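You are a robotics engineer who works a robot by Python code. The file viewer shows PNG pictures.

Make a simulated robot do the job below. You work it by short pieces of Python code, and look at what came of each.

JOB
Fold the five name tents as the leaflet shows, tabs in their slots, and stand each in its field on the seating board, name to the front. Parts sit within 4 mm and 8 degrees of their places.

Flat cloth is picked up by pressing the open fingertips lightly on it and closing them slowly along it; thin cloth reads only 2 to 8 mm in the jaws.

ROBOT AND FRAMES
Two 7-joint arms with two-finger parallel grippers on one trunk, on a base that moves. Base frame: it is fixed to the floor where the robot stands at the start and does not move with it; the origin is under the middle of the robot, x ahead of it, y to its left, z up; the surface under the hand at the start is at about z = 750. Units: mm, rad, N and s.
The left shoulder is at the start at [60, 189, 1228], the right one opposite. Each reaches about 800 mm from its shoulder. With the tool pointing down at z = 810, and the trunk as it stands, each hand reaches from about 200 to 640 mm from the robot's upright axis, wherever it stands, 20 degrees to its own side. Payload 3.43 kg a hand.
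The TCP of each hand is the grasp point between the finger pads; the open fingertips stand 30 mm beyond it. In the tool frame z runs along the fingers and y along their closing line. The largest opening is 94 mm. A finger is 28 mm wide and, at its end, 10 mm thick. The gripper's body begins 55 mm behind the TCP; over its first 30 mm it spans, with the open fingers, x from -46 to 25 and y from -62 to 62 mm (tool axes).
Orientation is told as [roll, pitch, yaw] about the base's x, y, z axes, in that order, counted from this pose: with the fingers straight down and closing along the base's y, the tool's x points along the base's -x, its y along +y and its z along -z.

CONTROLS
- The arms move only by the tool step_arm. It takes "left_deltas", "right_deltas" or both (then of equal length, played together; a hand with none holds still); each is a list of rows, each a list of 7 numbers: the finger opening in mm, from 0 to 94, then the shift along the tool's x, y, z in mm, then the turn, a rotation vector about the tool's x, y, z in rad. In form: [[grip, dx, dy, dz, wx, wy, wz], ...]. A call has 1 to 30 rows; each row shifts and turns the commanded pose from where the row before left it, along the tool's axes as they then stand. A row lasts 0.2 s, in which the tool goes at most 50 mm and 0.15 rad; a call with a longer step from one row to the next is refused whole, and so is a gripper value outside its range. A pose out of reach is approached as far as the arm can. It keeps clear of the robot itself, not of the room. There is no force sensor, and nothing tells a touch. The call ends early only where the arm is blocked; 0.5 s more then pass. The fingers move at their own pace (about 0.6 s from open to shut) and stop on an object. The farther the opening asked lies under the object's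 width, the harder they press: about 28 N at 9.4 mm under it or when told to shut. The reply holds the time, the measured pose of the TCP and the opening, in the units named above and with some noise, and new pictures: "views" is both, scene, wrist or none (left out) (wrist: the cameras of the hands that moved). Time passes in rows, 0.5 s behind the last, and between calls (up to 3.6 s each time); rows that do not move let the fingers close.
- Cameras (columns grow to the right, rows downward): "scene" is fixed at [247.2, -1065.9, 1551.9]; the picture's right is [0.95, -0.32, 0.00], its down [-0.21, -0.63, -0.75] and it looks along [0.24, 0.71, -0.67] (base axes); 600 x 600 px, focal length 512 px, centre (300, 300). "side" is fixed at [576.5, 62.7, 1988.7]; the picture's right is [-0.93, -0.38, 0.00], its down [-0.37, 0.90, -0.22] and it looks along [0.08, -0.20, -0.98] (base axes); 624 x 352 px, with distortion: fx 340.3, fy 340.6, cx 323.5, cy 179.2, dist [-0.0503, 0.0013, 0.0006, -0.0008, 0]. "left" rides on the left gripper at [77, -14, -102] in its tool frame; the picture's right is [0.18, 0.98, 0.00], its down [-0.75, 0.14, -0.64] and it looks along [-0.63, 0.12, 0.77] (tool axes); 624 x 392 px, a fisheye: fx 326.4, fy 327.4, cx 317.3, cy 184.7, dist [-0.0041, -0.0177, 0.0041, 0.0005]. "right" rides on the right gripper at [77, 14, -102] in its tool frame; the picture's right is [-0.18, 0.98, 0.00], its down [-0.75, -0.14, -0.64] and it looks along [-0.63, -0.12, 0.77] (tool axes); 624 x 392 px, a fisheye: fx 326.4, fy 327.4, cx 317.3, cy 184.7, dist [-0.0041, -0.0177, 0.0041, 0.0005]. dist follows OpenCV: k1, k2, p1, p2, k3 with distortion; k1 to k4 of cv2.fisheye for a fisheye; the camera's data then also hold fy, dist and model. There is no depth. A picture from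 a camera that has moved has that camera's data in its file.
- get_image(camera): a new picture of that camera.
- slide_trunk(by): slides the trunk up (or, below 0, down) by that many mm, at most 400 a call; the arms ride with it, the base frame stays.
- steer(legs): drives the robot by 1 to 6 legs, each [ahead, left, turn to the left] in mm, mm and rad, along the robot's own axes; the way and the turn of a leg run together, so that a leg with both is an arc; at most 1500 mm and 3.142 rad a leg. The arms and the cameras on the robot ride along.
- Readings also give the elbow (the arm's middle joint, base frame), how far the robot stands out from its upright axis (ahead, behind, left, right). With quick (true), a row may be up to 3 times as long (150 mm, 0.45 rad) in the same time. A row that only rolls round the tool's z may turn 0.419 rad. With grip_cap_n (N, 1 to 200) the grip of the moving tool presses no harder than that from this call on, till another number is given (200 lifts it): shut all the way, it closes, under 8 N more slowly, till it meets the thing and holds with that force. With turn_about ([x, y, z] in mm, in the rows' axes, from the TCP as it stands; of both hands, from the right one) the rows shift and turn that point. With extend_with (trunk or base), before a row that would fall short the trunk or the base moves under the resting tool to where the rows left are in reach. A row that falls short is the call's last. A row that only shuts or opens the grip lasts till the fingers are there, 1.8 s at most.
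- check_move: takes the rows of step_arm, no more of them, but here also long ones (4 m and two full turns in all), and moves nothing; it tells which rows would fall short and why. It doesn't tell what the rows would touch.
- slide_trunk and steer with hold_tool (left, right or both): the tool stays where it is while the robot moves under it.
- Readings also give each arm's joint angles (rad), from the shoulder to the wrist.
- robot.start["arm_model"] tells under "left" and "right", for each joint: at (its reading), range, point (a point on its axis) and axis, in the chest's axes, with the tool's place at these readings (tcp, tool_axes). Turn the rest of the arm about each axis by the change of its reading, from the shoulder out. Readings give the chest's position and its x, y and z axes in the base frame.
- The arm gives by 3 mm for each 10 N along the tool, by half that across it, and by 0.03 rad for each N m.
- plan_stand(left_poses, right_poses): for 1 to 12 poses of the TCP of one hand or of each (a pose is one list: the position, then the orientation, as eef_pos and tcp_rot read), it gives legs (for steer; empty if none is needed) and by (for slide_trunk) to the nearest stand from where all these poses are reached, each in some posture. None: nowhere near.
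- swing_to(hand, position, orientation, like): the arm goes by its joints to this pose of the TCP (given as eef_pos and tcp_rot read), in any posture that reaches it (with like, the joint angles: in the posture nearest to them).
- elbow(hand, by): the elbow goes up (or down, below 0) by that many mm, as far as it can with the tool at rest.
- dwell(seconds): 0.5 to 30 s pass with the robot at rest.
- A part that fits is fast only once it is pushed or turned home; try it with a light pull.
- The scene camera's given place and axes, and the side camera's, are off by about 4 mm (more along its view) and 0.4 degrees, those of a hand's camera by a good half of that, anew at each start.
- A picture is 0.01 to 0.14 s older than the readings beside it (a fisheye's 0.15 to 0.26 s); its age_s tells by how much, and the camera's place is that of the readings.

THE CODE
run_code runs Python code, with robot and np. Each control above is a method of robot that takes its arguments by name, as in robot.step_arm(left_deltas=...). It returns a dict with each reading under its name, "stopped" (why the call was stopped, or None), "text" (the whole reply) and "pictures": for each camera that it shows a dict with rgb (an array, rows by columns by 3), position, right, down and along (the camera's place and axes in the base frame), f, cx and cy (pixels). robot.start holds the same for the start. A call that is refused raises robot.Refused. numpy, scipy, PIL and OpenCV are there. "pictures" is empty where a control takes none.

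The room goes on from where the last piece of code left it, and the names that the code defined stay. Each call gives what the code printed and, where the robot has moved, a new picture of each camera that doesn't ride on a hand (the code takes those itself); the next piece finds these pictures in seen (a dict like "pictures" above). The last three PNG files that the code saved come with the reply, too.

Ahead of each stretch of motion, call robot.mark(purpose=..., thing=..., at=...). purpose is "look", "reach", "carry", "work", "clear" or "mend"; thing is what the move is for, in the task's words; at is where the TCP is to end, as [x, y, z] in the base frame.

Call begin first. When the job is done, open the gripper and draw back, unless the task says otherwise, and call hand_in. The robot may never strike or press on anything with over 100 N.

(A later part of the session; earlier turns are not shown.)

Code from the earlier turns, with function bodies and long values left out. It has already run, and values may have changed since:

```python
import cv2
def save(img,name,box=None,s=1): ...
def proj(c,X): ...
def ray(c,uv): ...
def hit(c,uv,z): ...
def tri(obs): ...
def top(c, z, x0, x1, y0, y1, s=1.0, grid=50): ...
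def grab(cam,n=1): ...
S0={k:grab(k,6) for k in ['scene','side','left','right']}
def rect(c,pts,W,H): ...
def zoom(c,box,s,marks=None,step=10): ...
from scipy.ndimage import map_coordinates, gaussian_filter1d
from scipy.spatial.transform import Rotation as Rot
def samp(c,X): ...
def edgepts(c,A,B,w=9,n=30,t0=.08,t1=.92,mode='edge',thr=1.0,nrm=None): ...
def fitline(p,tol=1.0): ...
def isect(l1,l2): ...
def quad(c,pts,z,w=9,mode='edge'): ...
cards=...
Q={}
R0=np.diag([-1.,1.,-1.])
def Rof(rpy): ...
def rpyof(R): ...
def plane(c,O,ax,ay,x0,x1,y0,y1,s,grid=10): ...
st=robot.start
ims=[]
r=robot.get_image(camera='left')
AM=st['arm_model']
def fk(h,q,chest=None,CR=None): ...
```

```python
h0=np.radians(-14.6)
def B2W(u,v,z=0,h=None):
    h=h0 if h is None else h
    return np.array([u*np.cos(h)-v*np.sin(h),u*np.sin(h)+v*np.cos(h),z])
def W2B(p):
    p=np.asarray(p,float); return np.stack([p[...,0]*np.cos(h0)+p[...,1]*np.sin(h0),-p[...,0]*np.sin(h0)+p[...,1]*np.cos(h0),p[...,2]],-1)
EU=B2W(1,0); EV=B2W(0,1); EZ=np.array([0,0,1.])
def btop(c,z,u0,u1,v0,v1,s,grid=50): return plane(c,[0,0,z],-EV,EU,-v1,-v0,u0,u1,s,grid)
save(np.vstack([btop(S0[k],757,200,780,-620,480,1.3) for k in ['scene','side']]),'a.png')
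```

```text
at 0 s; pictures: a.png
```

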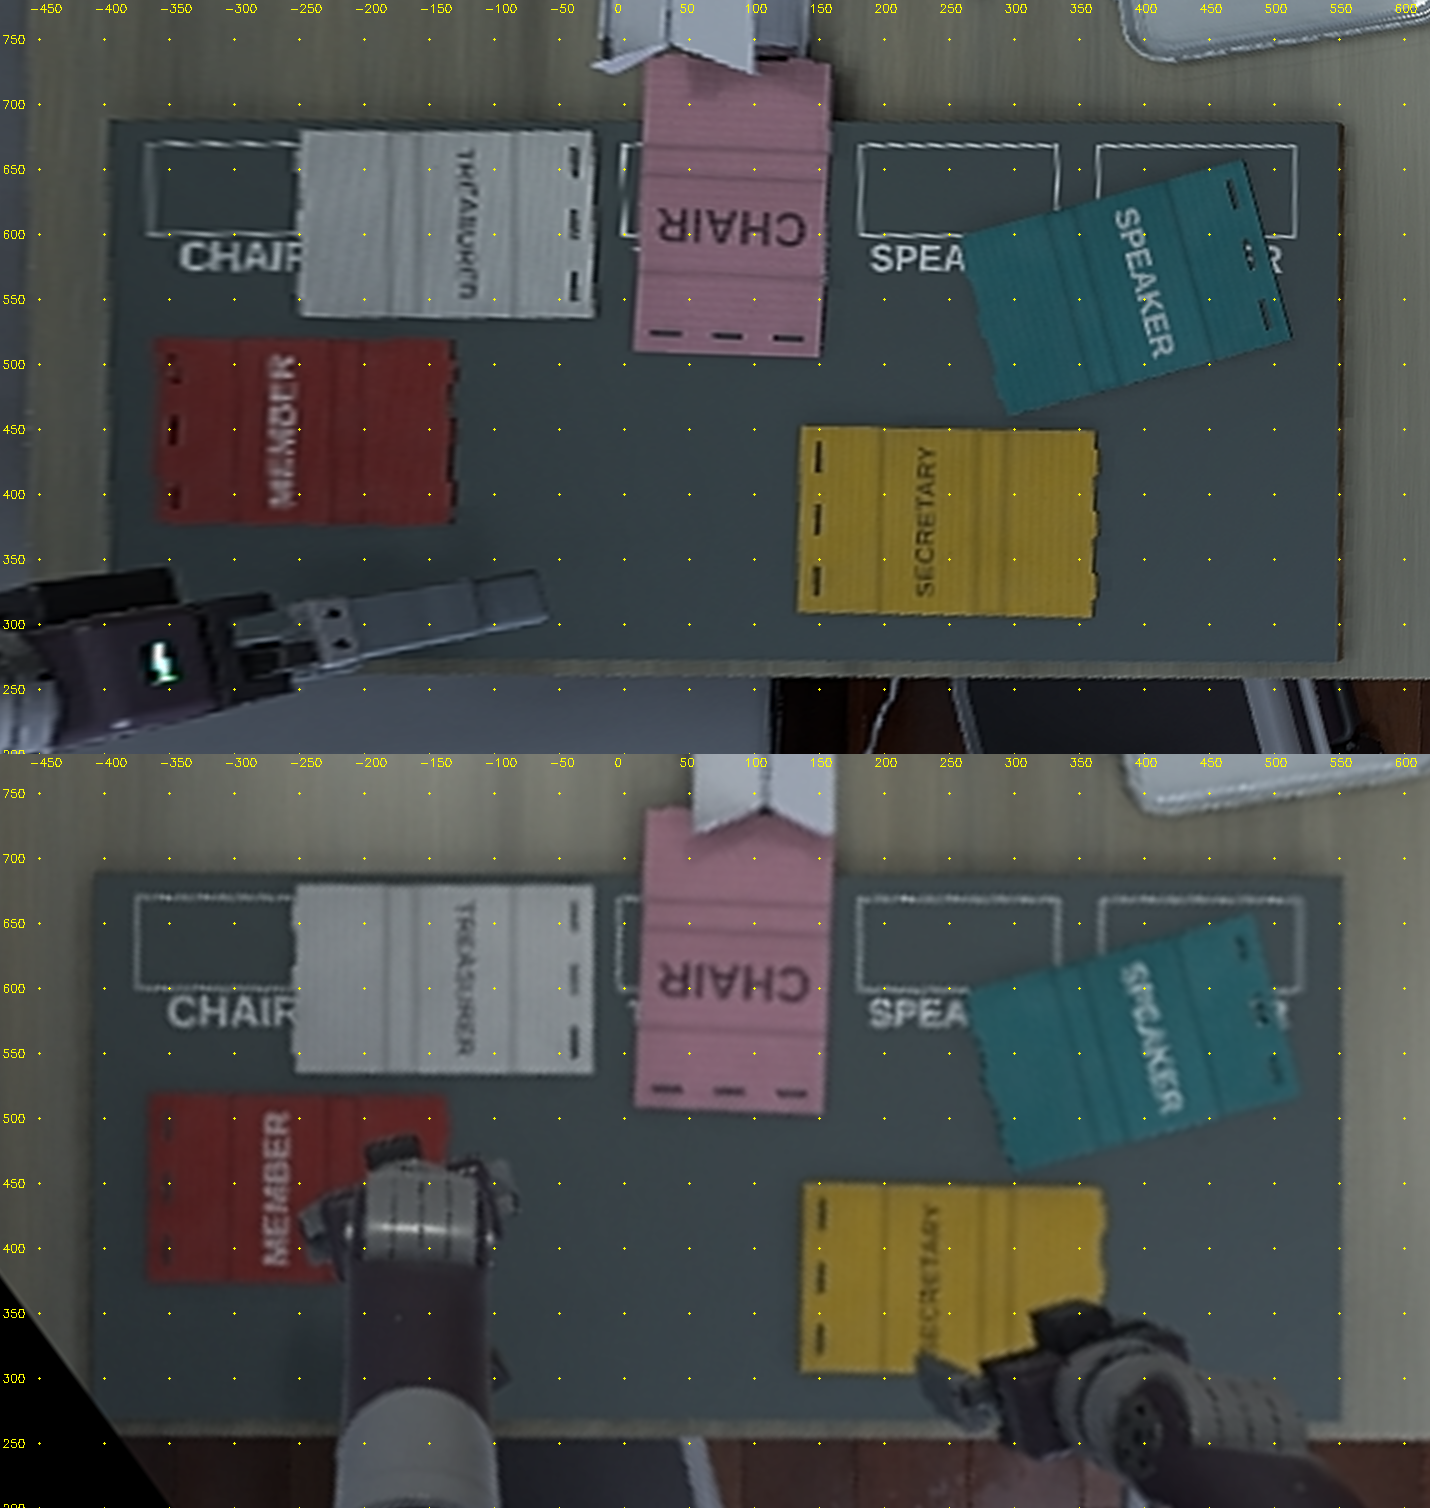

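```python
def Rz(a): c,s=np.cos(a),np.sin(a); return np.array([[c,-s,0],[s,c,0],[0,0,1.]])
def Ry(a): c,s=np.cos(a),np.sin(a); return np.array([[c,0,s],[0,1,0],[-s,0,c]])
def Rax(a,t): return Rot.from_rotvec(np.asarray(a,float)/np.linalg.norm(a)*t).as_matrix()
LIM=np.array(AM['left']['range'])
wrap=lambda a:(a+np.pi)%(2*np.pi)-np.pi
L1=158.7; L2=np.hypot(34,159); A2=np.arctan2(34,159); L3=np.hypot(35,270); A3=np.arctan2(-35,270)
SIG=np.radians(np.arange(60,260,2.))
def ik_all(h,p,R,base,zs=1229.):
    # base=(x,y,heading) world. returns array of valid joint vectors with margins
    s=1 if h=='left' else -1
    Rb=Rz(base[2]); W=Rb.T@(p-205*R[:,2]-np.array([base[0],base[1],zs]))-np.array([60,s*189,0]); Rt=Rb.T@R
    az=np.arctan2(W[1],W[0]); r=np.hypot(W[0],W[1]); out=[]
    ex=r-L3*np.sin(SIG+A3); ez=W[2]-L3*np.cos(SIG+A3); D2=ex*ex+ez*ez
    cc=(D2-L1*L1-L2*L2)/(2*L1*L2)
    for k in np.where(np.abs(cc)<=1)[0]:
        sg=SIG[k]; M=(Rz(az)@Ry(sg)).T@Rt
        for el in (1,-1):
            g=el*np.arccos(cc[k]); q3=g-A2
            q2=np.arctan2(ex[k],ez[k])-np.arctan2(L2*np.sin(g),L1+L2*np.cos(g)); q2=wrap(q2-1)+1; q4=sg-q2-q3
            for w in (1,-1):
                q6=w*np.arccos(np.clip(M[2,2],-1,1)); a=np.arctan2(w*M[1,2],w*M[0,2]); b=np.arctan2(w*M[2,1],-w*M[2,0])
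                q=np.array([s*az,q2,q3,q4,-s*a,q6,-s*b])
                m=np.minimum(q-LIM[:,0],LIM[:,1]-q).min()
                if m>0: out.append(np.r_[q,m])
    return np.array(out).reshape(-1,8)
for h in ['left','right']:
    o=ik_all(h,np.array(st[h+'_eef_pos']),Rof(st[h+'_tcp_rot']),(0,0,0))
    print(np.round(o[np.linalg.norm(o[:,:7]-st[h+'_joint angles'],axis=1).argmin()],2),st[h+'_joint angles'])
ZB=757.; TH=2.5
G=dict(Lb=60.,Ls=48.,Lf=73.,Lt=21.,Lk=70.,W=143.)
def frame(C1,ang):
    e=np.array([np.cos(ang),np.sin(ang),0]); d=np.array([-np.sin(ang),np.cos(ang),0]); return np.array(C1,float),e,d
def chain(a1,a2,a3,G=G):
    # 2D (e,z) points of creases and the back panel's direction; angles in degrees
    t1,t2,t3=np.radians([a1,a1+a2,a1+a2+a3]); dr=lambda t:np.array([-np.cos(t),np.sin(t)])
    P2=G['Lf']*dr(t1); P3=P2+G['Lt']*dr(t2); return P2,P3,dr(t3),t3
def holdpose(F,a,tau=np.radians(12),s=24.,ins=22.):
    C1,e,d=F; P2,P3,k,t3=chain(*a); k3=k[0]*e+k[1]*EZ
    z=d*np.cos(tau)+k3*np.sin(tau); x=-k3*np.cos(tau)+d*np.sin(tau)
    tip=C1+P3[0]*e+P3[1]*EZ+s*k3+(-G['W']/2+ins)*d
    return tip-30*z,np.array([x,np.cross(z,x),z]).T
def pinpose(F,beta=np.radians(33),psi=np.radians(10),es=33.,ins=10.,op=94.):
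    C1,e,d=F; t=-d*np.cos(psi)+e*np.sin(psi)
    z=t*np.cos(beta)-EZ*np.sin(beta); x=EZ*np.cos(beta)+t*np.sin(beta); y=np.cross(z,x)
    cp=C1+es*e+(G['W']/2-ins)*d+EZ*TH/2
    return cp-30*z+14*x-(op/2+5)*y,np.array([x,y,z]).T
KEY=[(0,0,0),(25,25,15),(70,28,15),(112,28,15),(112,68,15),(112,60,60),(112,68,90)]
def station(v,phi,over=62):
    ang=h0-np.radians(phi); F=frame([0,0,ZB+TH/2],ang); p,R=holdpose(F,(0,0,0)); b=W2B(p)
    c=B2W(257-over-b[0],v,ZB+TH/2); return frame(c,ang)
def best(h,p,R,base,zs):
    o=ik_all(h,p,R,base,zs)
    return o[o[:,7].argmax()] if len(o) else np.r_[np.zeros(7),-1]
for phi in (35,45,55):
  for hd in (14.6,0,-15):
    for bu in (0,-80,-160):
      row=[]
      for dv in (-200,-100,0,100):
        F=station(dv,phi); bb=B2W(bu,0); base=(bb[0],bb[1],h0+np.radians(hd))
        m=min(best('right',*holdpose(F,a),base,1229)[7] for a in (KEY[0],KEY[3],KEY[-1])); ml=best('left',*pinpose(F),base,1229)[7]
        row.append('%5.2f/%5.2f'%(m,ml))
      print(phi,hd,bu,row)
```

```text
[-0.3   0.66  0.41  1.42  0.    0.66  0.3   0.3 ] [-0.302, 0.686, 0.319, 1.485, 0.0, 0.649, 0.302]
[ 0.36  0.01  0.75  2.03  0.    0.35 -0.36  0.32] [0.358, 0.028, 0.698, 2.073, 0.0, 0.342, -0.358]
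35 14.6 0 [' 0.09/-1.00', ' 0.26/-1.00', ' 0.32/-1.00', ' 0.04/-1.00']
35 14.6 -80 [' 0.18/-1.00', ' 0.11/-1.00', ' 0.29/-1.00', ' 0.21/-1.00']
35 14.6 -160 [' 0.27/-1.00', ' 0.18/-1.00', ' 0.09/-1.00', ' 0.05/-1.00']
35 0 0 [' 0.11/-1.00', ' 0.25/ 0.50', ' 0.24/ 0.42', ' 0.13/ 0.36']
35 0 -80 [' 0.20/-1.00', ' 0.11/-1.00', ' 0.19/-1.00', ' 0.11/-1.00']
35 0 -160 [' 0.32/-1.00', ' 0.22/-1.00', ' 0.14/-1.00', ' 0.11/-1.00']
35 -15 0 [' 0.16/ 0.48', ' 0.15/ 0.38', ' 0.27/ 0.31', ' 0.17/ 0.27']
35 -15 -80 [' 0.28/-1.00', ' 0.17/-1.00', ' 0.10/-1.00', ' 0.05/-1.00']
35 -15 -160 [' 0.39/-1.00', ' 0.29/-1.00', ' 0.23/-1.00', ' 0.18/-1.00']
45 14.6 0 [' 0.08/-1.00', ' 0.09/-1.00', ' 0.07/-1.00', '-1.00/-1.00']
45 14.6 -80 [' 0.12/-1.00', ' 0.29/-1.00', ' 0.19/-1.00', ' 0.11/-1.00']
45 14.6 -160 [' 0.21/-1.00', ' 0.07/-1.00', ' 0.19/-1.00', ' 0.08/-1.00']
45 0 0 [' 0.10/-1.00', ' 0.35/-1.00', ' 0.10/ 0.36', ' 0.04/ 0.32']
45 0 -80 [' 0.14/-1.00', ' 0.21/-1.00', ' 0.22/-1.00', ' 0.09/-1.00']
45 0 -160 [' 0.22/-1.00', ' 0.13/-1.00', ' 0.06/-1.00', ' 0.00/-1.00']
45 -15 0 [' 0.10/-1.00', ' 0.30/ 0.41', ' 0.16/ 0.34', ' 0.07/ 0.27']
45 -15 -80 [' 0.18/-1.00', ' 0.07/-1.00', ' 0.14/-1.00', ' 0.01/-1.00']
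45 -15 -160 [' 0.29/-1.00', ' 0.20/-1.00', ' 0.12/-1.00', ' 0.07/-1.00']
55 14.6 0 [' 0.07/-1.00', '-1.00/-1.00', ' 0.27/-1.00', ' 0.18/-1.00']
55 14.6 -80 [' 0.18/-1.00', ' 0.29/-1.00', ' 0.03/-1.00', '-1.00/-1.00']
55 14.6 -160 [' 0.11/-1.00', ' 0.26/-1.00', ' 0.19/-1.00', '-1.00/-1.00']
55 0 0 [' 0.28/-1.00', ' 0.31/-1.00', '-1.00/-1.00', ' 0.06/-1.00']
55 0 -80 [' 0.15/-1.00', ' 0.23/-1.00', ' 0.11/-1.00', '-1.00/-1.00']
55 0 -160 [' 0.14/-1.00', ' 0.14/-1.00', ' 0.09/-1.00', '-1.00/-1.00']
55 -15 0 [' 0.22/-1.00', ' 0.21/ 0.46', ' 0.04/ 0.34', '-1.00/ 0.25']
55 -15 -80 [' 0.09/-1.00', ' 0.23/-1.00', ' 0.14/-1.00', '-1.00/-1.00']
55 -15 -160 [' 0.18/-1.00', ' 0.07/-1.00', ' 0.01/-1.00', '-1.00/-1.00']
at 0 s; pictures: none, as the robot has not moved
```

```python
from scipy.optimize import differential_evolution
def score(x,verbose=False):
    bu,dv,hd,zs,phi,tau,psi=x
    F=station(dv,phi); bb=B2W(bu,0); base=(bb[0],bb[1],h0+np.radians(hd))
    qs=[best('right',*holdpose(F,a,np.radians(tau)),base,zs) for a in (KEY[0],KEY[2],KEY[4],KEY[-1])]
    ql=best('left',*pinpose(F,np.radians(36),np.radians(psi)),base,zs)
    if verbose: print(np.round(x,1)); print(np.round(qs+[ql],2))
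    return -min(min(q[7] for q in qs),ql[7])
import time; t=time.time(); rs=np.random.RandomState(1); res=[]
lo=np.array([-350,-450,-50,1000,25,10,0]); hi=np.array([80,350,40,1260,70,22,25])
while time.time()-t<40:
    x=lo+(hi-lo)*rs.rand(7); res.append((score(x),x))
res.sort(key=lambda r:r[0]); print(len(res))
for s,x in res[:25]: print(round(-s,2),np.round(x))
for s,x in res[:4]: score(x,True)
```

```text
1858
0.46 [-157.   20.  -45. 1080.   29.   16.   22.]
0.43 [-1.00e+00 -3.00e+00  2.20e+01  1.06e+03  2.90e+01  2.20e+01  1.50e+01]
0.42 [-128.  -86.  -49. 1010.   29.   10.    4.]
0.39 [-130.  -76.  -50. 1074.   31.   14.    7.]
0.39 [-136. -227.  -48. 1002.   40.   14.   14.]
0.38 [-169. -149.  -46. 1033.   59.   15.   20.]
0.38 [-207.  -28.  -43. 1058.   40.   22.   11.]
0.37 [-171.  -22.  -17. 1061.   30.   11.   22.]
0.37 [  58.  -90.    2. 1106.   36.   21.   14.]
0.37 [  46. -146.  -16. 1220.   47.   15.   16.]
0.36 [-106. -118.  -45. 1002.   39.   13.   12.]
0.36 [-132.   50.  -26. 1116.   26.   15.   16.]
0.36 [ 1.000e+00 -1.770e+02 -4.000e+00  1.162e+03  5.100e+01  1.200e+01
  1.500e+01]
0.35 [  63. -192.  -20. 1074.   55.   22.   18.]
0.35 [ -85. -125.  -45. 1027.   45.   10.    7.]
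0.34 [-190.  -82.  -29. 1078.   30.   19.   20.]
0.34 [-166. -144.  -39. 1064.   29.   14.   19.]
0.34 [-124.   72.  -48. 1032.   38.   18.   13.]
0.34 [  35. -187.   -2. 1169.   52.   13.   11.]
0.34 [-193.   87.  -34. 1151.   25.   15.   13.]
0.33 [ 1.000e+00 -6.300e+01  3.000e+00  1.205e+03  3.000e+01  1.600e+01
  9.000e+00]
0.33 [  52. -250.  -15. 1139.   61.   17.   20.]
0.32 [-131. -113.  -30. 1058.   29.   13.   15.]
0.32 [ -32.  -41.   27. 1065.   32.   10.   19.]
0.32 [-200.   12.  -45. 1065.   48.   15.   16.]
[-157.4   19.6  -45.2 1080.4   29.1   15.6   22.3]
[[-0.74  1.35  0.84  0.57 -1.4  -1.5  -1.19  0.51]
 [-0.72  1.12  1.04  0.5  -0.97 -1.55  0.83  0.46]
 [-0.68  1.34  0.35  1.   -0.99 -1.23  2.2   0.77]
 [-0.65  1.28  0.52  0.68 -1.45 -1.13 -2.45  0.55]
 [ 1.1   0.92  0.98  0.54 -2.28 -1.33 -2.5   0.51]]
[  -1.1   -2.5   21.7 1060.    28.8   21.8   14.7]
[[ 1.32  1.47  0.7   1.84 -2.17 -0.98 -2.25  0.69]
 [ 1.41  1.44  0.68  2.   -2.07 -1.48 -0.46  0.53]
 [ 1.24  0.89  1.08  1.9  -1.5  -1.5   1.08  0.5 ]
 [ 1.11  0.74  0.85  2.08 -1.57 -1.13  2.57  0.43]
 [-0.38  1.06  0.62  0.73 -2.18 -1.26 -2.39  0.61]]
[-128.1  -86.4  -48.7 1010.2   29.2   10.5    4.4]
[[-0.52  1.37  0.1   1.56 -1.58 -1.57 -1.47  0.44]
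 [-0.5   0.77  1.18  0.6  -1.29 -1.58  0.98  0.42]
 [-0.48  1.24  0.24  1.1  -1.33 -1.37  2.37  0.63]
 [-0.47  1.13  0.59  0.69 -1.6  -1.35 -2.39  0.61]
 [ 0.88  0.65  1.08  0.65 -2.32 -1.4  -2.46  0.54]]
[-129.5  -76.1  -49.5 1074.4   31.5   14.2    6.8]
[[-0.57  1.26  0.99  0.5  -1.57 -1.57 -1.19  0.44]
 [-0.55  1.05  1.09  0.51 -1.17 -1.62  0.87  0.39]
 [-0.53  1.29  0.46  0.9  -1.19 -1.31  2.28  0.7 ]
 [-0.51  1.27  0.53  0.67 -1.57 -1.25 -2.45  0.55]
 [ 0.92  0.88  1.02  0.55 -2.32 -1.36 -2.52  0.48]]
at 0 s; pictures: none, as the robot has not moved
```

```python
def lerpkeys(keys,step=20):
    out=[np.array(keys[0],float)]
    for a,b in zip(keys[:-1],keys[1:]):
        a=np.array(a,float); b=np.array(b,float); n=int(np.ceil(max(abs((b-a).sum()),np.abs(b-a).max())/step))
        out+= [a+(b-a)*(i+1)/n for i in range(n)]
    return out
def sols(F,a,tau,base,zs):
    o=ik_all('right',*holdpose(F,a,np.radians(tau)),base,zs)
    exp=np.radians(sum(a)-110)
    return o[(o[:,5]<0)&(np.abs(o[:,6]-exp)<1.3)]
def score(x,verbose=False):
    bu,dv,hd,zs,phi,tau,psi=x
    F=station(dv,phi); bb=B2W(bu,0); base=(bb[0],bb[1],h0+np.radians(hd))
    m=9; qs=[]
    for a in (KEY[-1],KEY[0],KEY[2],KEY[4]):
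        o=sols(F,a,tau,base,zs)
        if not len(o): return 1
        q=o[o[:,7].argmax()]; qs.append(q); m=min(m,q[7])
    ql=best('left',*pinpose(F,np.radians(36),np.radians(psi)),base,zs)
    if verbose: print(np.round(x,1).tolist()); print(np.round(qs+[ql],2))
    return -min(m,ql[7])
np.set_printoptions(suppress=True,linewidth=160)
t=time.time(); res=[]
lo=np.array([-150,-400,-40,1080,20,10,5]); hi=np.array([120,250,30,1300,70,20,20])
while time.time()-t<50:
    x=lo+(hi-lo)*rs.rand(7); res.append((score(x),x))
res.sort(key=lambda r:r[0]); print(len(res))
for s,x in res[:25]: print(round(-s,2),np.round(x))
for s,x in res[:8]: score(x,True)
```

```text
3461
0.52 [  73. -220.  -22. 1133.   69.   19.   14.]
0.48 [ -10.  -17.   21. 1207.   28.   17.   16.]
0.47 [   9.  -65.    6. 1203.   38.   14.   14.]
0.46 [  10.   -9.   18. 1105.   26.   11.    8.]
0.45 [  41.  -76.   -5. 1080.   38.   12.    9.]
0.45 [  19.  -91.   -1. 1125.   37.   17.   17.]
0.44 [  16. -143.   -1. 1184.   50.   20.   11.]
0.43 [   4.  -17.    9. 1105.   25.   11.    8.]
0.41 [  18. -113.   -1. 1187.   38.   18.   19.]
0.41 [  35.   57.   23. 1212.   27.   19.   19.]
0.4 [  80. -203.  -35. 1178.   68.   11.    9.]
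0.4 [  27. -110.   -9. 1208.   47.   12.   10.]
0.39 [   4.   -7.   19. 1238.   24.   14.   12.]
0.38 [  43. -209.   -8. 1089.   69.   19.   12.]
0.38 [  63. -190.  -14. 1228.   53.   19.   12.]
0.37 [   4.    3.   19. 1260.   21.   17.   19.]
0.37 [ 108.  -77.  -26. 1106.   30.   16.   19.]
0.37 [  84. -213.  -20. 1250.   59.   18.   13.]
0.36 [  38.   56.   25. 1186.   21.   18.   16.]
0.36 [  26. -203.    2. 1094.   56.   18.   11.]
0.36 [  72. -252.  -27. 1176.   68.   12.   12.]
0.35 [  30.  -56.   -6. 1247.   34.   10.   12.]
0.35 [  72. -159.  -26. 1207.   56.   13.   11.]
0.33 [  47.  -41.    0. 1107.   22.   16.    7.]
0.33 [   5. -144.  -11. 1132.   51.   12.   19.]
[72.8, -219.6, -21.7, 1132.7, 69.3, 18.6, 14.1]
[[ 1.12  1.21  0.61  1.95 -1.6  -1.14  2.47  0.53]
 [ 1.45  1.98  0.12  1.91 -2.29 -0.9  -2.18  0.57]
 [ 1.44  1.72  0.42  1.91 -2.1  -1.41 -0.37  0.6 ]
 [ 1.24  1.46  0.55  1.94 -1.58 -1.45  1.01  0.56]
 [-0.35  1.22  0.69  0.56 -2.14 -1.21 -2.45  0.52]]
[-10.1, -16.6, 20.7, 1206.7, 28.2, 16.6, 16.5]
[[ 1.13  1.73  0.08  1.93 -1.63 -1.18  2.52  0.48]
 [ 1.43  2.1   0.23  1.47 -2.32 -1.08 -2.04  0.54]
 [ 1.36  2.04  0.04  1.82 -2.04 -1.5  -0.28  0.5 ]
 [ 1.21  1.77  0.28  1.75 -1.58 -1.47  1.16  0.54]
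 [-0.38  1.79  0.08  0.58 -2.13 -1.21 -2.4   0.53]]
[9.4, -65.5, 6.2, 1203.1, 37.6, 13.7, 13.9]
[[ 0.99  1.67  0.25  1.81 -1.62 -1.25  2.53  0.47]
 [ 1.34  2.04  0.42  1.39 -2.25 -1.08 -2.09  0.61]
 [ 1.18  1.95  0.17  1.82 -1.95 -1.5  -0.34  0.51]
 [ 1.03  1.52  0.75  1.42 -1.57 -1.5   1.27  0.51]
 [-0.29  1.58  0.35  0.62 -2.12 -1.18 -2.51  0.49]]
[10.3, -9.0, 18.0, 1104.9, 26.0, 11.2, 8.4]
[[ 1.08  1.3   0.44  2.03 -1.71 -1.23  2.51  0.5 ]
 [ 1.65  1.86  0.28  1.94 -2.4  -0.78 -2.15  0.46]
 [ 1.33  1.35  0.71  1.92 -2.03 -1.35 -0.33  0.65]
 [ 1.13  1.29  0.6   1.91 -1.67 -1.43  1.17  0.58]
 [-0.33  1.13  0.7   0.65 -2.18 -1.24 -2.47  0.53]]
[40.9, -75.6, -5.3, 1080.3, 37.8, 12.4, 9.5]
[[ 0.76  1.13  0.55  2.05 -1.61 -1.28  2.53  0.47]
 [ 1.1   1.49  0.84  1.69 -2.11 -1.02 -2.29  0.71]
 [ 0.92  1.3   0.71  2.   -1.89 -1.5  -0.42  0.5 ]
 [ 0.79  0.89  1.09  1.68 -1.55 -1.52  1.3   0.49]
 [-0.13  0.73  1.14  0.71 -2.13 -1.18 -2.55  0.45]]
[18.7, -90.7, -0.7, 1125.5, 37.1, 16.6, 17.2]
[[ 0.85  1.33  0.32  2.05 -1.59 -1.21  2.56  0.45]
 [ 1.06  1.74  0.46  1.71 -2.13 -1.1  -2.2   0.74]
 [ 1.01  1.67  0.31  2.   -1.94 -1.56 -0.38  0.45]
 [ 0.91  1.03  1.11  1.49 -1.53 -1.51  1.33  0.5 ]
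 [-0.21  0.97  1.01  0.6  -2.03 -1.11 -2.51  0.49]]
[15.7, -143.5, -0.9, 1183.8, 50.4, 19.5, 11.4]
[[ 1.12  1.61  0.11  2.05 -1.57 -1.15  2.47  0.52]
 [ 1.35  2.02  0.23  1.59 -2.26 -1.08 -2.09  0.6 ]
 [ 1.37  1.97  0.15  1.83 -2.04 -1.54 -0.31  0.47]
 [ 1.22  1.27  1.13  1.27 -1.55 -1.48  1.29  0.52]
 [-0.4   1.79  0.08  0.47 -2.2  -1.31 -2.34  0.44]]
[4.4, -16.8, 9.2, 1105.3, 25.1, 10.8, 7.7]
[[ 0.78  1.35  0.31  2.05 -1.62 -1.32  2.57  0.43]
 [ 1.06  1.5   0.89  1.52 -2.07 -1.14 -2.23  0.77]
 [ 0.9   1.49  0.41  2.08 -1.85 -1.53 -0.4   0.48]
 [ 0.8   0.96  1.09  1.51 -1.57 -1.52  1.41  0.49]
 [-0.19  0.98  0.94  0.59 -2.16 -1.22 -2.49  0.51]]
at 0 s; pictures: none, as the robot has not moved
```

```python
c=S0['scene']
a=plane(c,[0,-189,0],[1,0,0],[0,0,1],-150,420,850,1400,1.6,50)
pr=np.array(st['right_eef_pos'])
b=plane(c,pr,[1,0,0],[0,0,1],-140,100,-60,280,2.588,20)
save(np.hstack([a[:879],b[:879]]),'a.png')
save(np.hstack([top(S0['side'],z,-150,350,-400,350,1.0) for z in (1120,1020)]),'b.png')
```

```text
at 0 s; pictures: a.png, b.png
```

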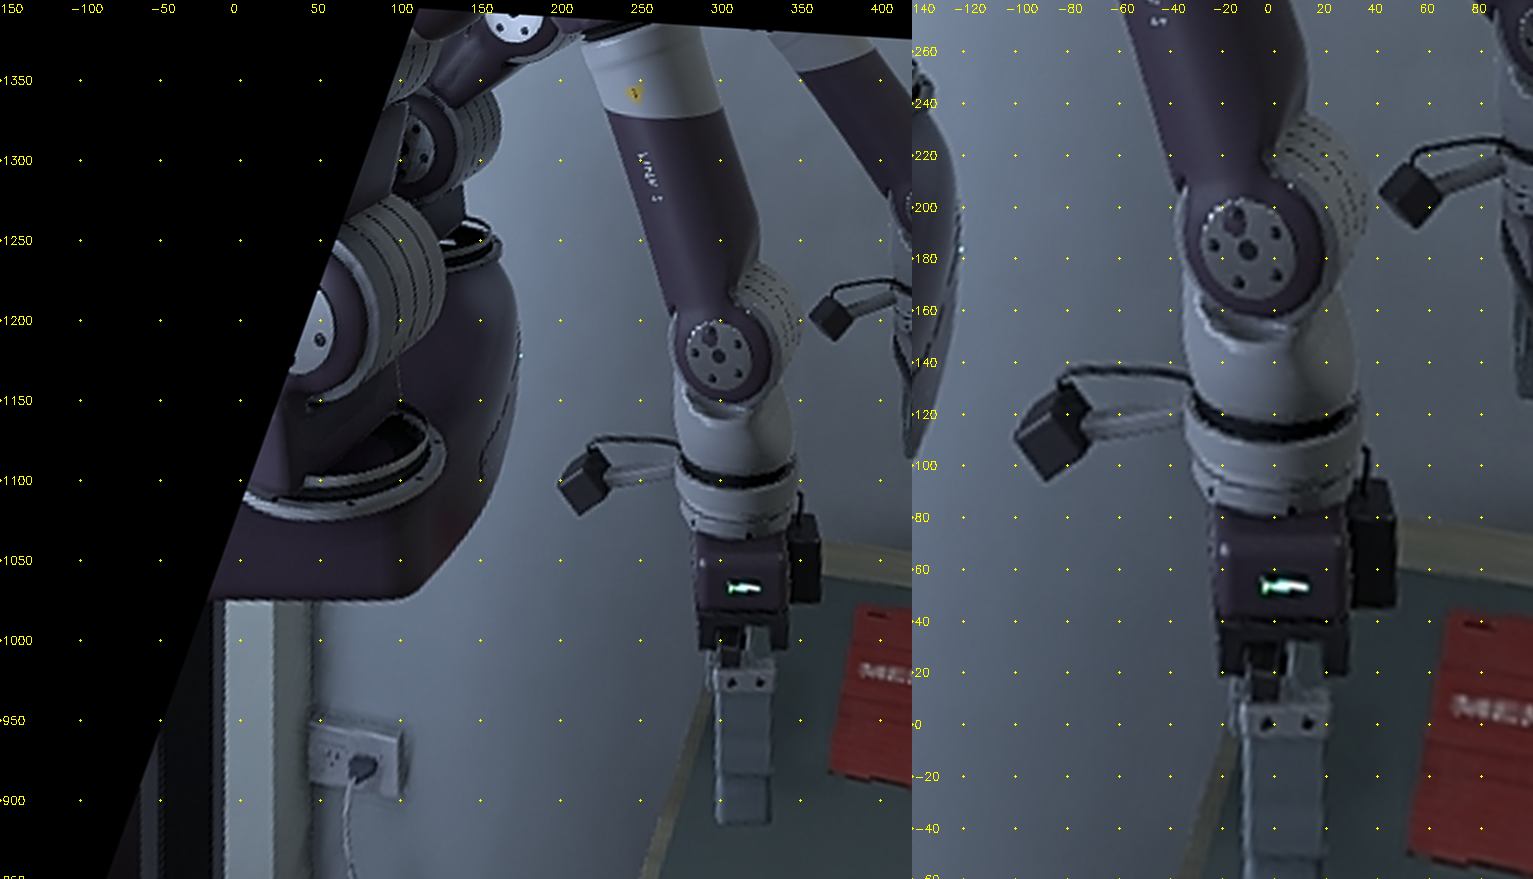

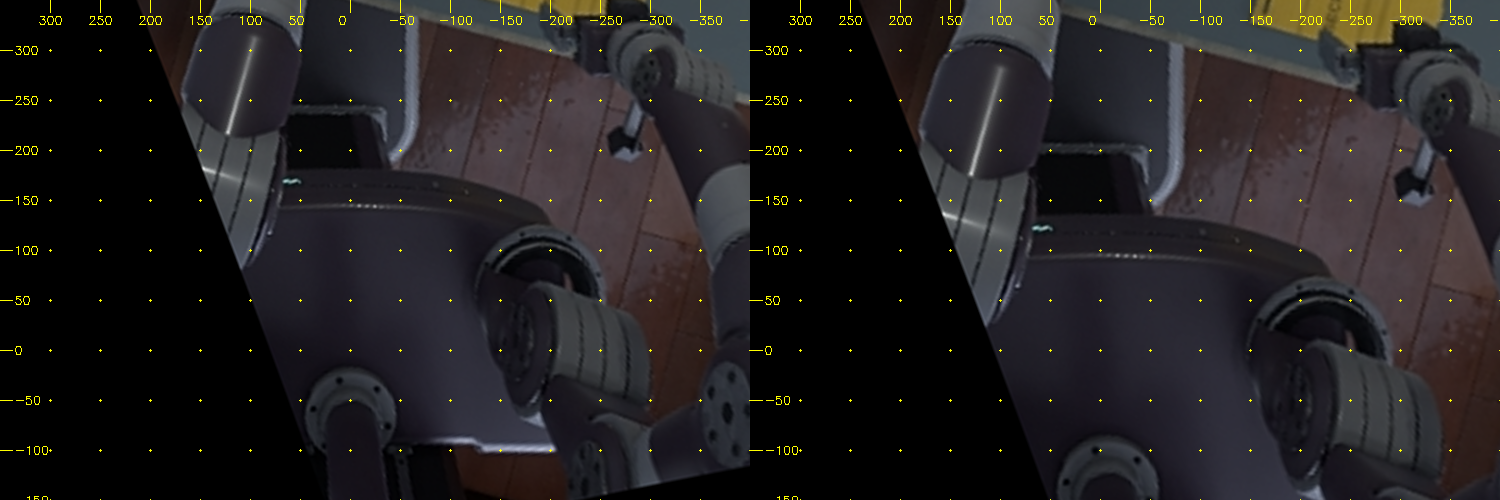

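```python
def boxpts(x0,x1,y0,y1,z0,z1,st=9):
    g=np.stack(np.meshgrid(*[np.linspace(a,b,max(2,int((b-a)/st)+1)) for a,b in ((x0,x1),(y0,y1),(z0,z1))],indexing='ij'),-1).reshape(-1,3)
    return g
def cylpts(r,z0,z1):
    return np.array([[r*np.cos(a),r*np.sin(a),z] for a in np.arange(0,6.28,.4) for z in np.linspace(z0,z1,6)])
def cloud(h,op=94,fingers=True):
    s=-14 if h=='left' else 14
    P_=[boxpts(-25,25,-62,62,-110,-50),boxpts(-47,-25,-62,62,-108,-55),cylpts(38,-170,-110),cylpts(52,-245,-170),boxpts(70,108,s-20,s+20,-140,-95),boxpts(35,75,s-10,s+10,-140,-110)]
    if fingers:
        for k in (1,-1):
            a,b=sorted((k*op/2,k*(op/2+10))); P_.append(boxpts(-14,14,a,b,2,30,5))
            a,b=sorted((k*op/2,k*(op/2+15))); P_.append(boxpts(-15,15,a,b,-55,2,7))
    return np.vstack(P_)
def tabledist(Pw):
    b=W2B(Pw); out=[]
    for ue,zt,zb in ((257,751,700),(270,ZB,745)):
        du=np.maximum(ue-b[:,0],0); dz=np.maximum(np.maximum(b[:,2]-zt,zb-b[:,2]),0); out.append(np.hypot(du,dz).min())
    return min(out)
def armchain(q):
    r=[0];z=[0]
    for L,a in ((L1,q[1]),(L2,q[1]+q[2]+A2),(L3,q[1]+q[2]+q[3]+A3)): r.append(r[-1]+L*np.sin(a)); z.append(z[-1]+L*np.cos(a))
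    return np.array(r),np.array(z)
def chestclear(q):
    r,z=armchain(q); t=np.linspace(0,1,12); rr=r[2]+t*(r[3]-r[2]); zz=z[2]+t*(z[3]-z[2])
    return np.hypot(np.maximum(rr-65,0),np.maximum(-190-zz,0)).min()-45
CL=cloud('right',3,False)
for phi in (35,40,45,50):
    for tau in (10,14,18):
        F=station(-100,phi,62)
        dd=[tabledist(CL@R.T+p) for p,R in (holdpose(F,a,np.radians(tau)) for a in lerpkeys(KEY,10))]
        print(phi,tau,np.round(dd[:12]),np.round(dd[-1]),np.round(W2B(F[0]-52*F[1])[0]-270))
for bt in (28,33,38):
    p,R=pinpose(F,np.radians(bt)); print(bt,tabledist(cloud('left',94,False)@R.T+p))
```

```text
35 10 [ 5.  6.  7. 11. 16. 22. 30. 38. 44. 50. 54. 53.] 13.0 19.0
35 14 [ 0.  0.  0.  0.  6. 13. 21. 31. 38. 44. 49. 46.] 20.0 19.0
35 18 [ 0.  0.  0.  0.  0.  4. 13. 23. 31. 38. 42. 38.] 27.0 19.0
40 10 [17. 17. 19. 22. 27. 33. 40. 48. 53. 59. 61. 56.] 13.0 21.0
40 14 [ 6.  6.  8. 11. 16. 23. 31. 40. 46. 52. 55. 50.] 20.0 21.0
40 18 [ 0.  0.  0.  1.  6. 13. 22. 31. 39. 45. 48. 44.] 27.0 21.0
45 10 [29. 29. 31. 34. 38. 43. 50. 57. 63. 67. 64. 59.] 13.0 23.0
45 14 [17. 18. 19. 23. 27. 34. 41. 49. 55. 60. 58. 54.] 20.0 23.0
45 18 [ 6.  7.  8. 12. 17. 24. 31. 40. 47. 53. 53. 48.] 27.0 23.0
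50 10 [41. 41. 43. 45. 49. 54. 60. 67. 72. 72. 68. 62.] 13.0 24.0
50 14 [30. 30. 31. 34. 39. 44. 51. 58. 64. 67. 62. 57.] 20.0 24.0
50 18 [18. 18. 20. 23. 28. 34. 41. 49. 55. 61. 57. 52.] 27.0 24.0
28 13.26781227245624
33 21.11818923407816
38 28.826870533659076
at 0 s; pictures: none, as the robot has not moved
```

```python
def score(x,verbose=False):
    bu,dv,hd,zs,phi=x; tau=12; psi=15
    F=station(dv,phi,62); bb=B2W(bu,0); base=(bb[0],bb[1],h0+np.radians(hd))
    m=9; qs=[]
    for a in (KEY[-1],KEY[0],KEY[2],KEY[4]):
        o=sols(F,a,tau,base,zs)
        if not len(o): return 1
        cc=np.array([chestclear(q) for q in o]); sc=np.minimum(o[:,7],cc/100)
        r=armchain(o[0])[0][-1]
        q=o[sc.argmax()]; qs.append(np.r_[q,cc[sc.argmax()],r,len(o)]); m=min(m,sc.max(),r/300)
    ql=best('left',*pinpose(F,np.radians(35),np.radians(psi)),base,zs)
    if verbose: print(np.round(x,1).tolist()); print(np.round(qs+[np.r_[ql,0,0,0]],2))
    return -min(m,ql[7])
t=time.time(); res=[]
lo=np.array([20,-260,-25,1120,40]); hi=np.array([90,-60,15,1260,50])
while time.time()-t<40:
    x=lo+(hi-lo)*rs.rand(5); res.append((score(x),x))
res.sort(key=lambda r:r[0]); print(len(res))
for s,x in res[:20]: print(round(-s,2),np.round(x))
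for s,x in res[:4]: score(x,True)
```

```text
1361
0.38 [  68. -172.  -12. 1126.   47.]
0.36 [  61. -178.  -15. 1148.   50.]
0.36 [  56. -156.   -7. 1152.   45.]
0.35 [  37. -134.   -9. 1159.   40.]
0.35 [  61. -146.  -14. 1135.   43.]
0.35 [  40. -131.   -8. 1122.   41.]
0.35 [  45. -136.   -6. 1168.   42.]
0.35 [  21. -139.   -1. 1178.   43.]
0.35 [  55. -149.  -12. 1142.   42.]
0.35 [  43. -153.   -8. 1185.   44.]
0.35 [  21. -152.   -2. 1136.   43.]
0.35 [  24. -164.   -3. 1124.   49.]
0.35 [  31. -171.   -9. 1141.   47.]
0.35 [  74. -157.  -15. 1127.   46.]
0.34 [  84. -161.  -18. 1178.   45.]
0.34 [  41. -175.   -6. 1137.   46.]
0.34 [  55. -151.  -16. 1149.   45.]
0.34 [  57. -131.  -16. 1160.   41.]
0.34 [  22. -157.  -10. 1152.   48.]
0.34 [  35. -144.    0. 1164.   42.]
[68.2, -171.7, -12.2, 1125.5, 46.7]
[[  1.02   1.52   0.03   2.11  -1.83  -1.19   2.62   0.38 124.62 213.41  12.  ]
 [  1.43   1.87   0.17   1.87  -2.46  -0.93  -2.03   0.4  101.95 115.76  14.  ]
 [  1.24   1.43   0.54   1.87  -2.13  -1.38  -0.18   0.62  80.96 143.64  14.  ]
 [  1.07   1.43   0.36   1.91  -1.76  -1.39   1.28   0.62 113.34 191.65  14.  ]
 [ -0.27   0.9    1.18   0.5   -1.98  -1.1   -2.5    0.47   0.     0.     0.  ]]
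[61.3, -178.4, -15.3, 1148.3, 49.8]
[[  0.94   1.62  -0.01   2.06  -1.76  -1.22   2.62   0.39 131.89 211.7   12.  ]
 [  1.3    1.87   0.31   1.7   -2.33  -1.01  -2.07   0.53 104.2  107.93  16.  ]
 [  1.13   1.62   0.33   1.92  -2.03  -1.43  -0.25   0.58  91.57 138.59  14.  ]
 [  0.98   1.53   0.32   1.86  -1.69  -1.43   1.27   0.57 120.76 189.2   15.  ]
 [ -0.24   1.06   1.     0.56  -1.98  -1.1   -2.55   0.45   0.     0.     0.  ]]
[56.3, -156.1, -7.3, 1152.4, 44.7]
[[  1.07   1.56   0.13   1.98  -1.83  -1.18   2.63   0.38 129.84 207.89  11.  ]
 [  1.51   1.95   0.17   1.76  -2.51  -0.94  -1.98   0.36 109.12 111.16  14.  ]
 [  1.31   1.65   0.3    1.92  -2.13  -1.36  -0.2    0.64  93.72 138.5   15.  ]
 [  1.12   1.52   0.36   1.82  -1.77  -1.38   1.28   0.62 119.48 186.19  14.  ]
 [ -0.3    1.1    0.94   0.58  -1.97  -1.09  -2.55   0.46   0.     0.     0.  ]]
[37.0, -134.2, -9.2, 1159.0, 40.3]
[[  0.82   1.63   0.01   1.99  -1.72  -1.25   2.65   0.35 140.81 218.93  11.  ]
 [  1.12   1.88   0.33   1.62  -2.23  -1.1   -2.11   0.64 107.31 110.91  16.  ]
 [  0.98   1.78   0.08   2.02  -1.96  -1.49  -0.27   0.52 101.67 143.68  14.  ]
 [  0.86   1.55   0.32   1.8   -1.64  -1.47   1.3    0.54 128.44 195.97  15.  ]
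 [ -0.18   1.06   1.07   0.48  -1.98  -1.1   -2.55   0.45   0.     0.     0.  ]]
at 0 s; pictures: none, as the robot has not moved
```

```python
ims=[]
for h,boxes in (('left',[(170,80,250,160),(385,115,465,195)]),('right',[(175,110,255,190),(395,75,475,155)])):
    R=Rof(st[h+'_tcp_rot']); p=np.array(st[h+'_eef_pos'])
    T=np.array([[a,b,30] for a in (14,-14) for b in (47,-47)])
    uv=proj(S0[h],T@R.T+p); print(h,np.round(uv,1).tolist())
    c=dict(S0[h]); c['rgb']=np.clip((c['rgb']/255.)**.6*255*1.15,0,255).astype(np.uint8)
    ims.append(np.hstack([zoom(c,b,9,uv) for b in boxes]))
save(np.vstack(ims),'a.png')
```

```text
left [[421.9, 119.9], [218.7, 86.0], [403.0, 166.7], [217.4, 138.8]]
right [[417.4, 90.3], [216.7, 123.7], [418.5, 142.1], [235.2, 169.8]]
at 0 s; pictures: a.png
```

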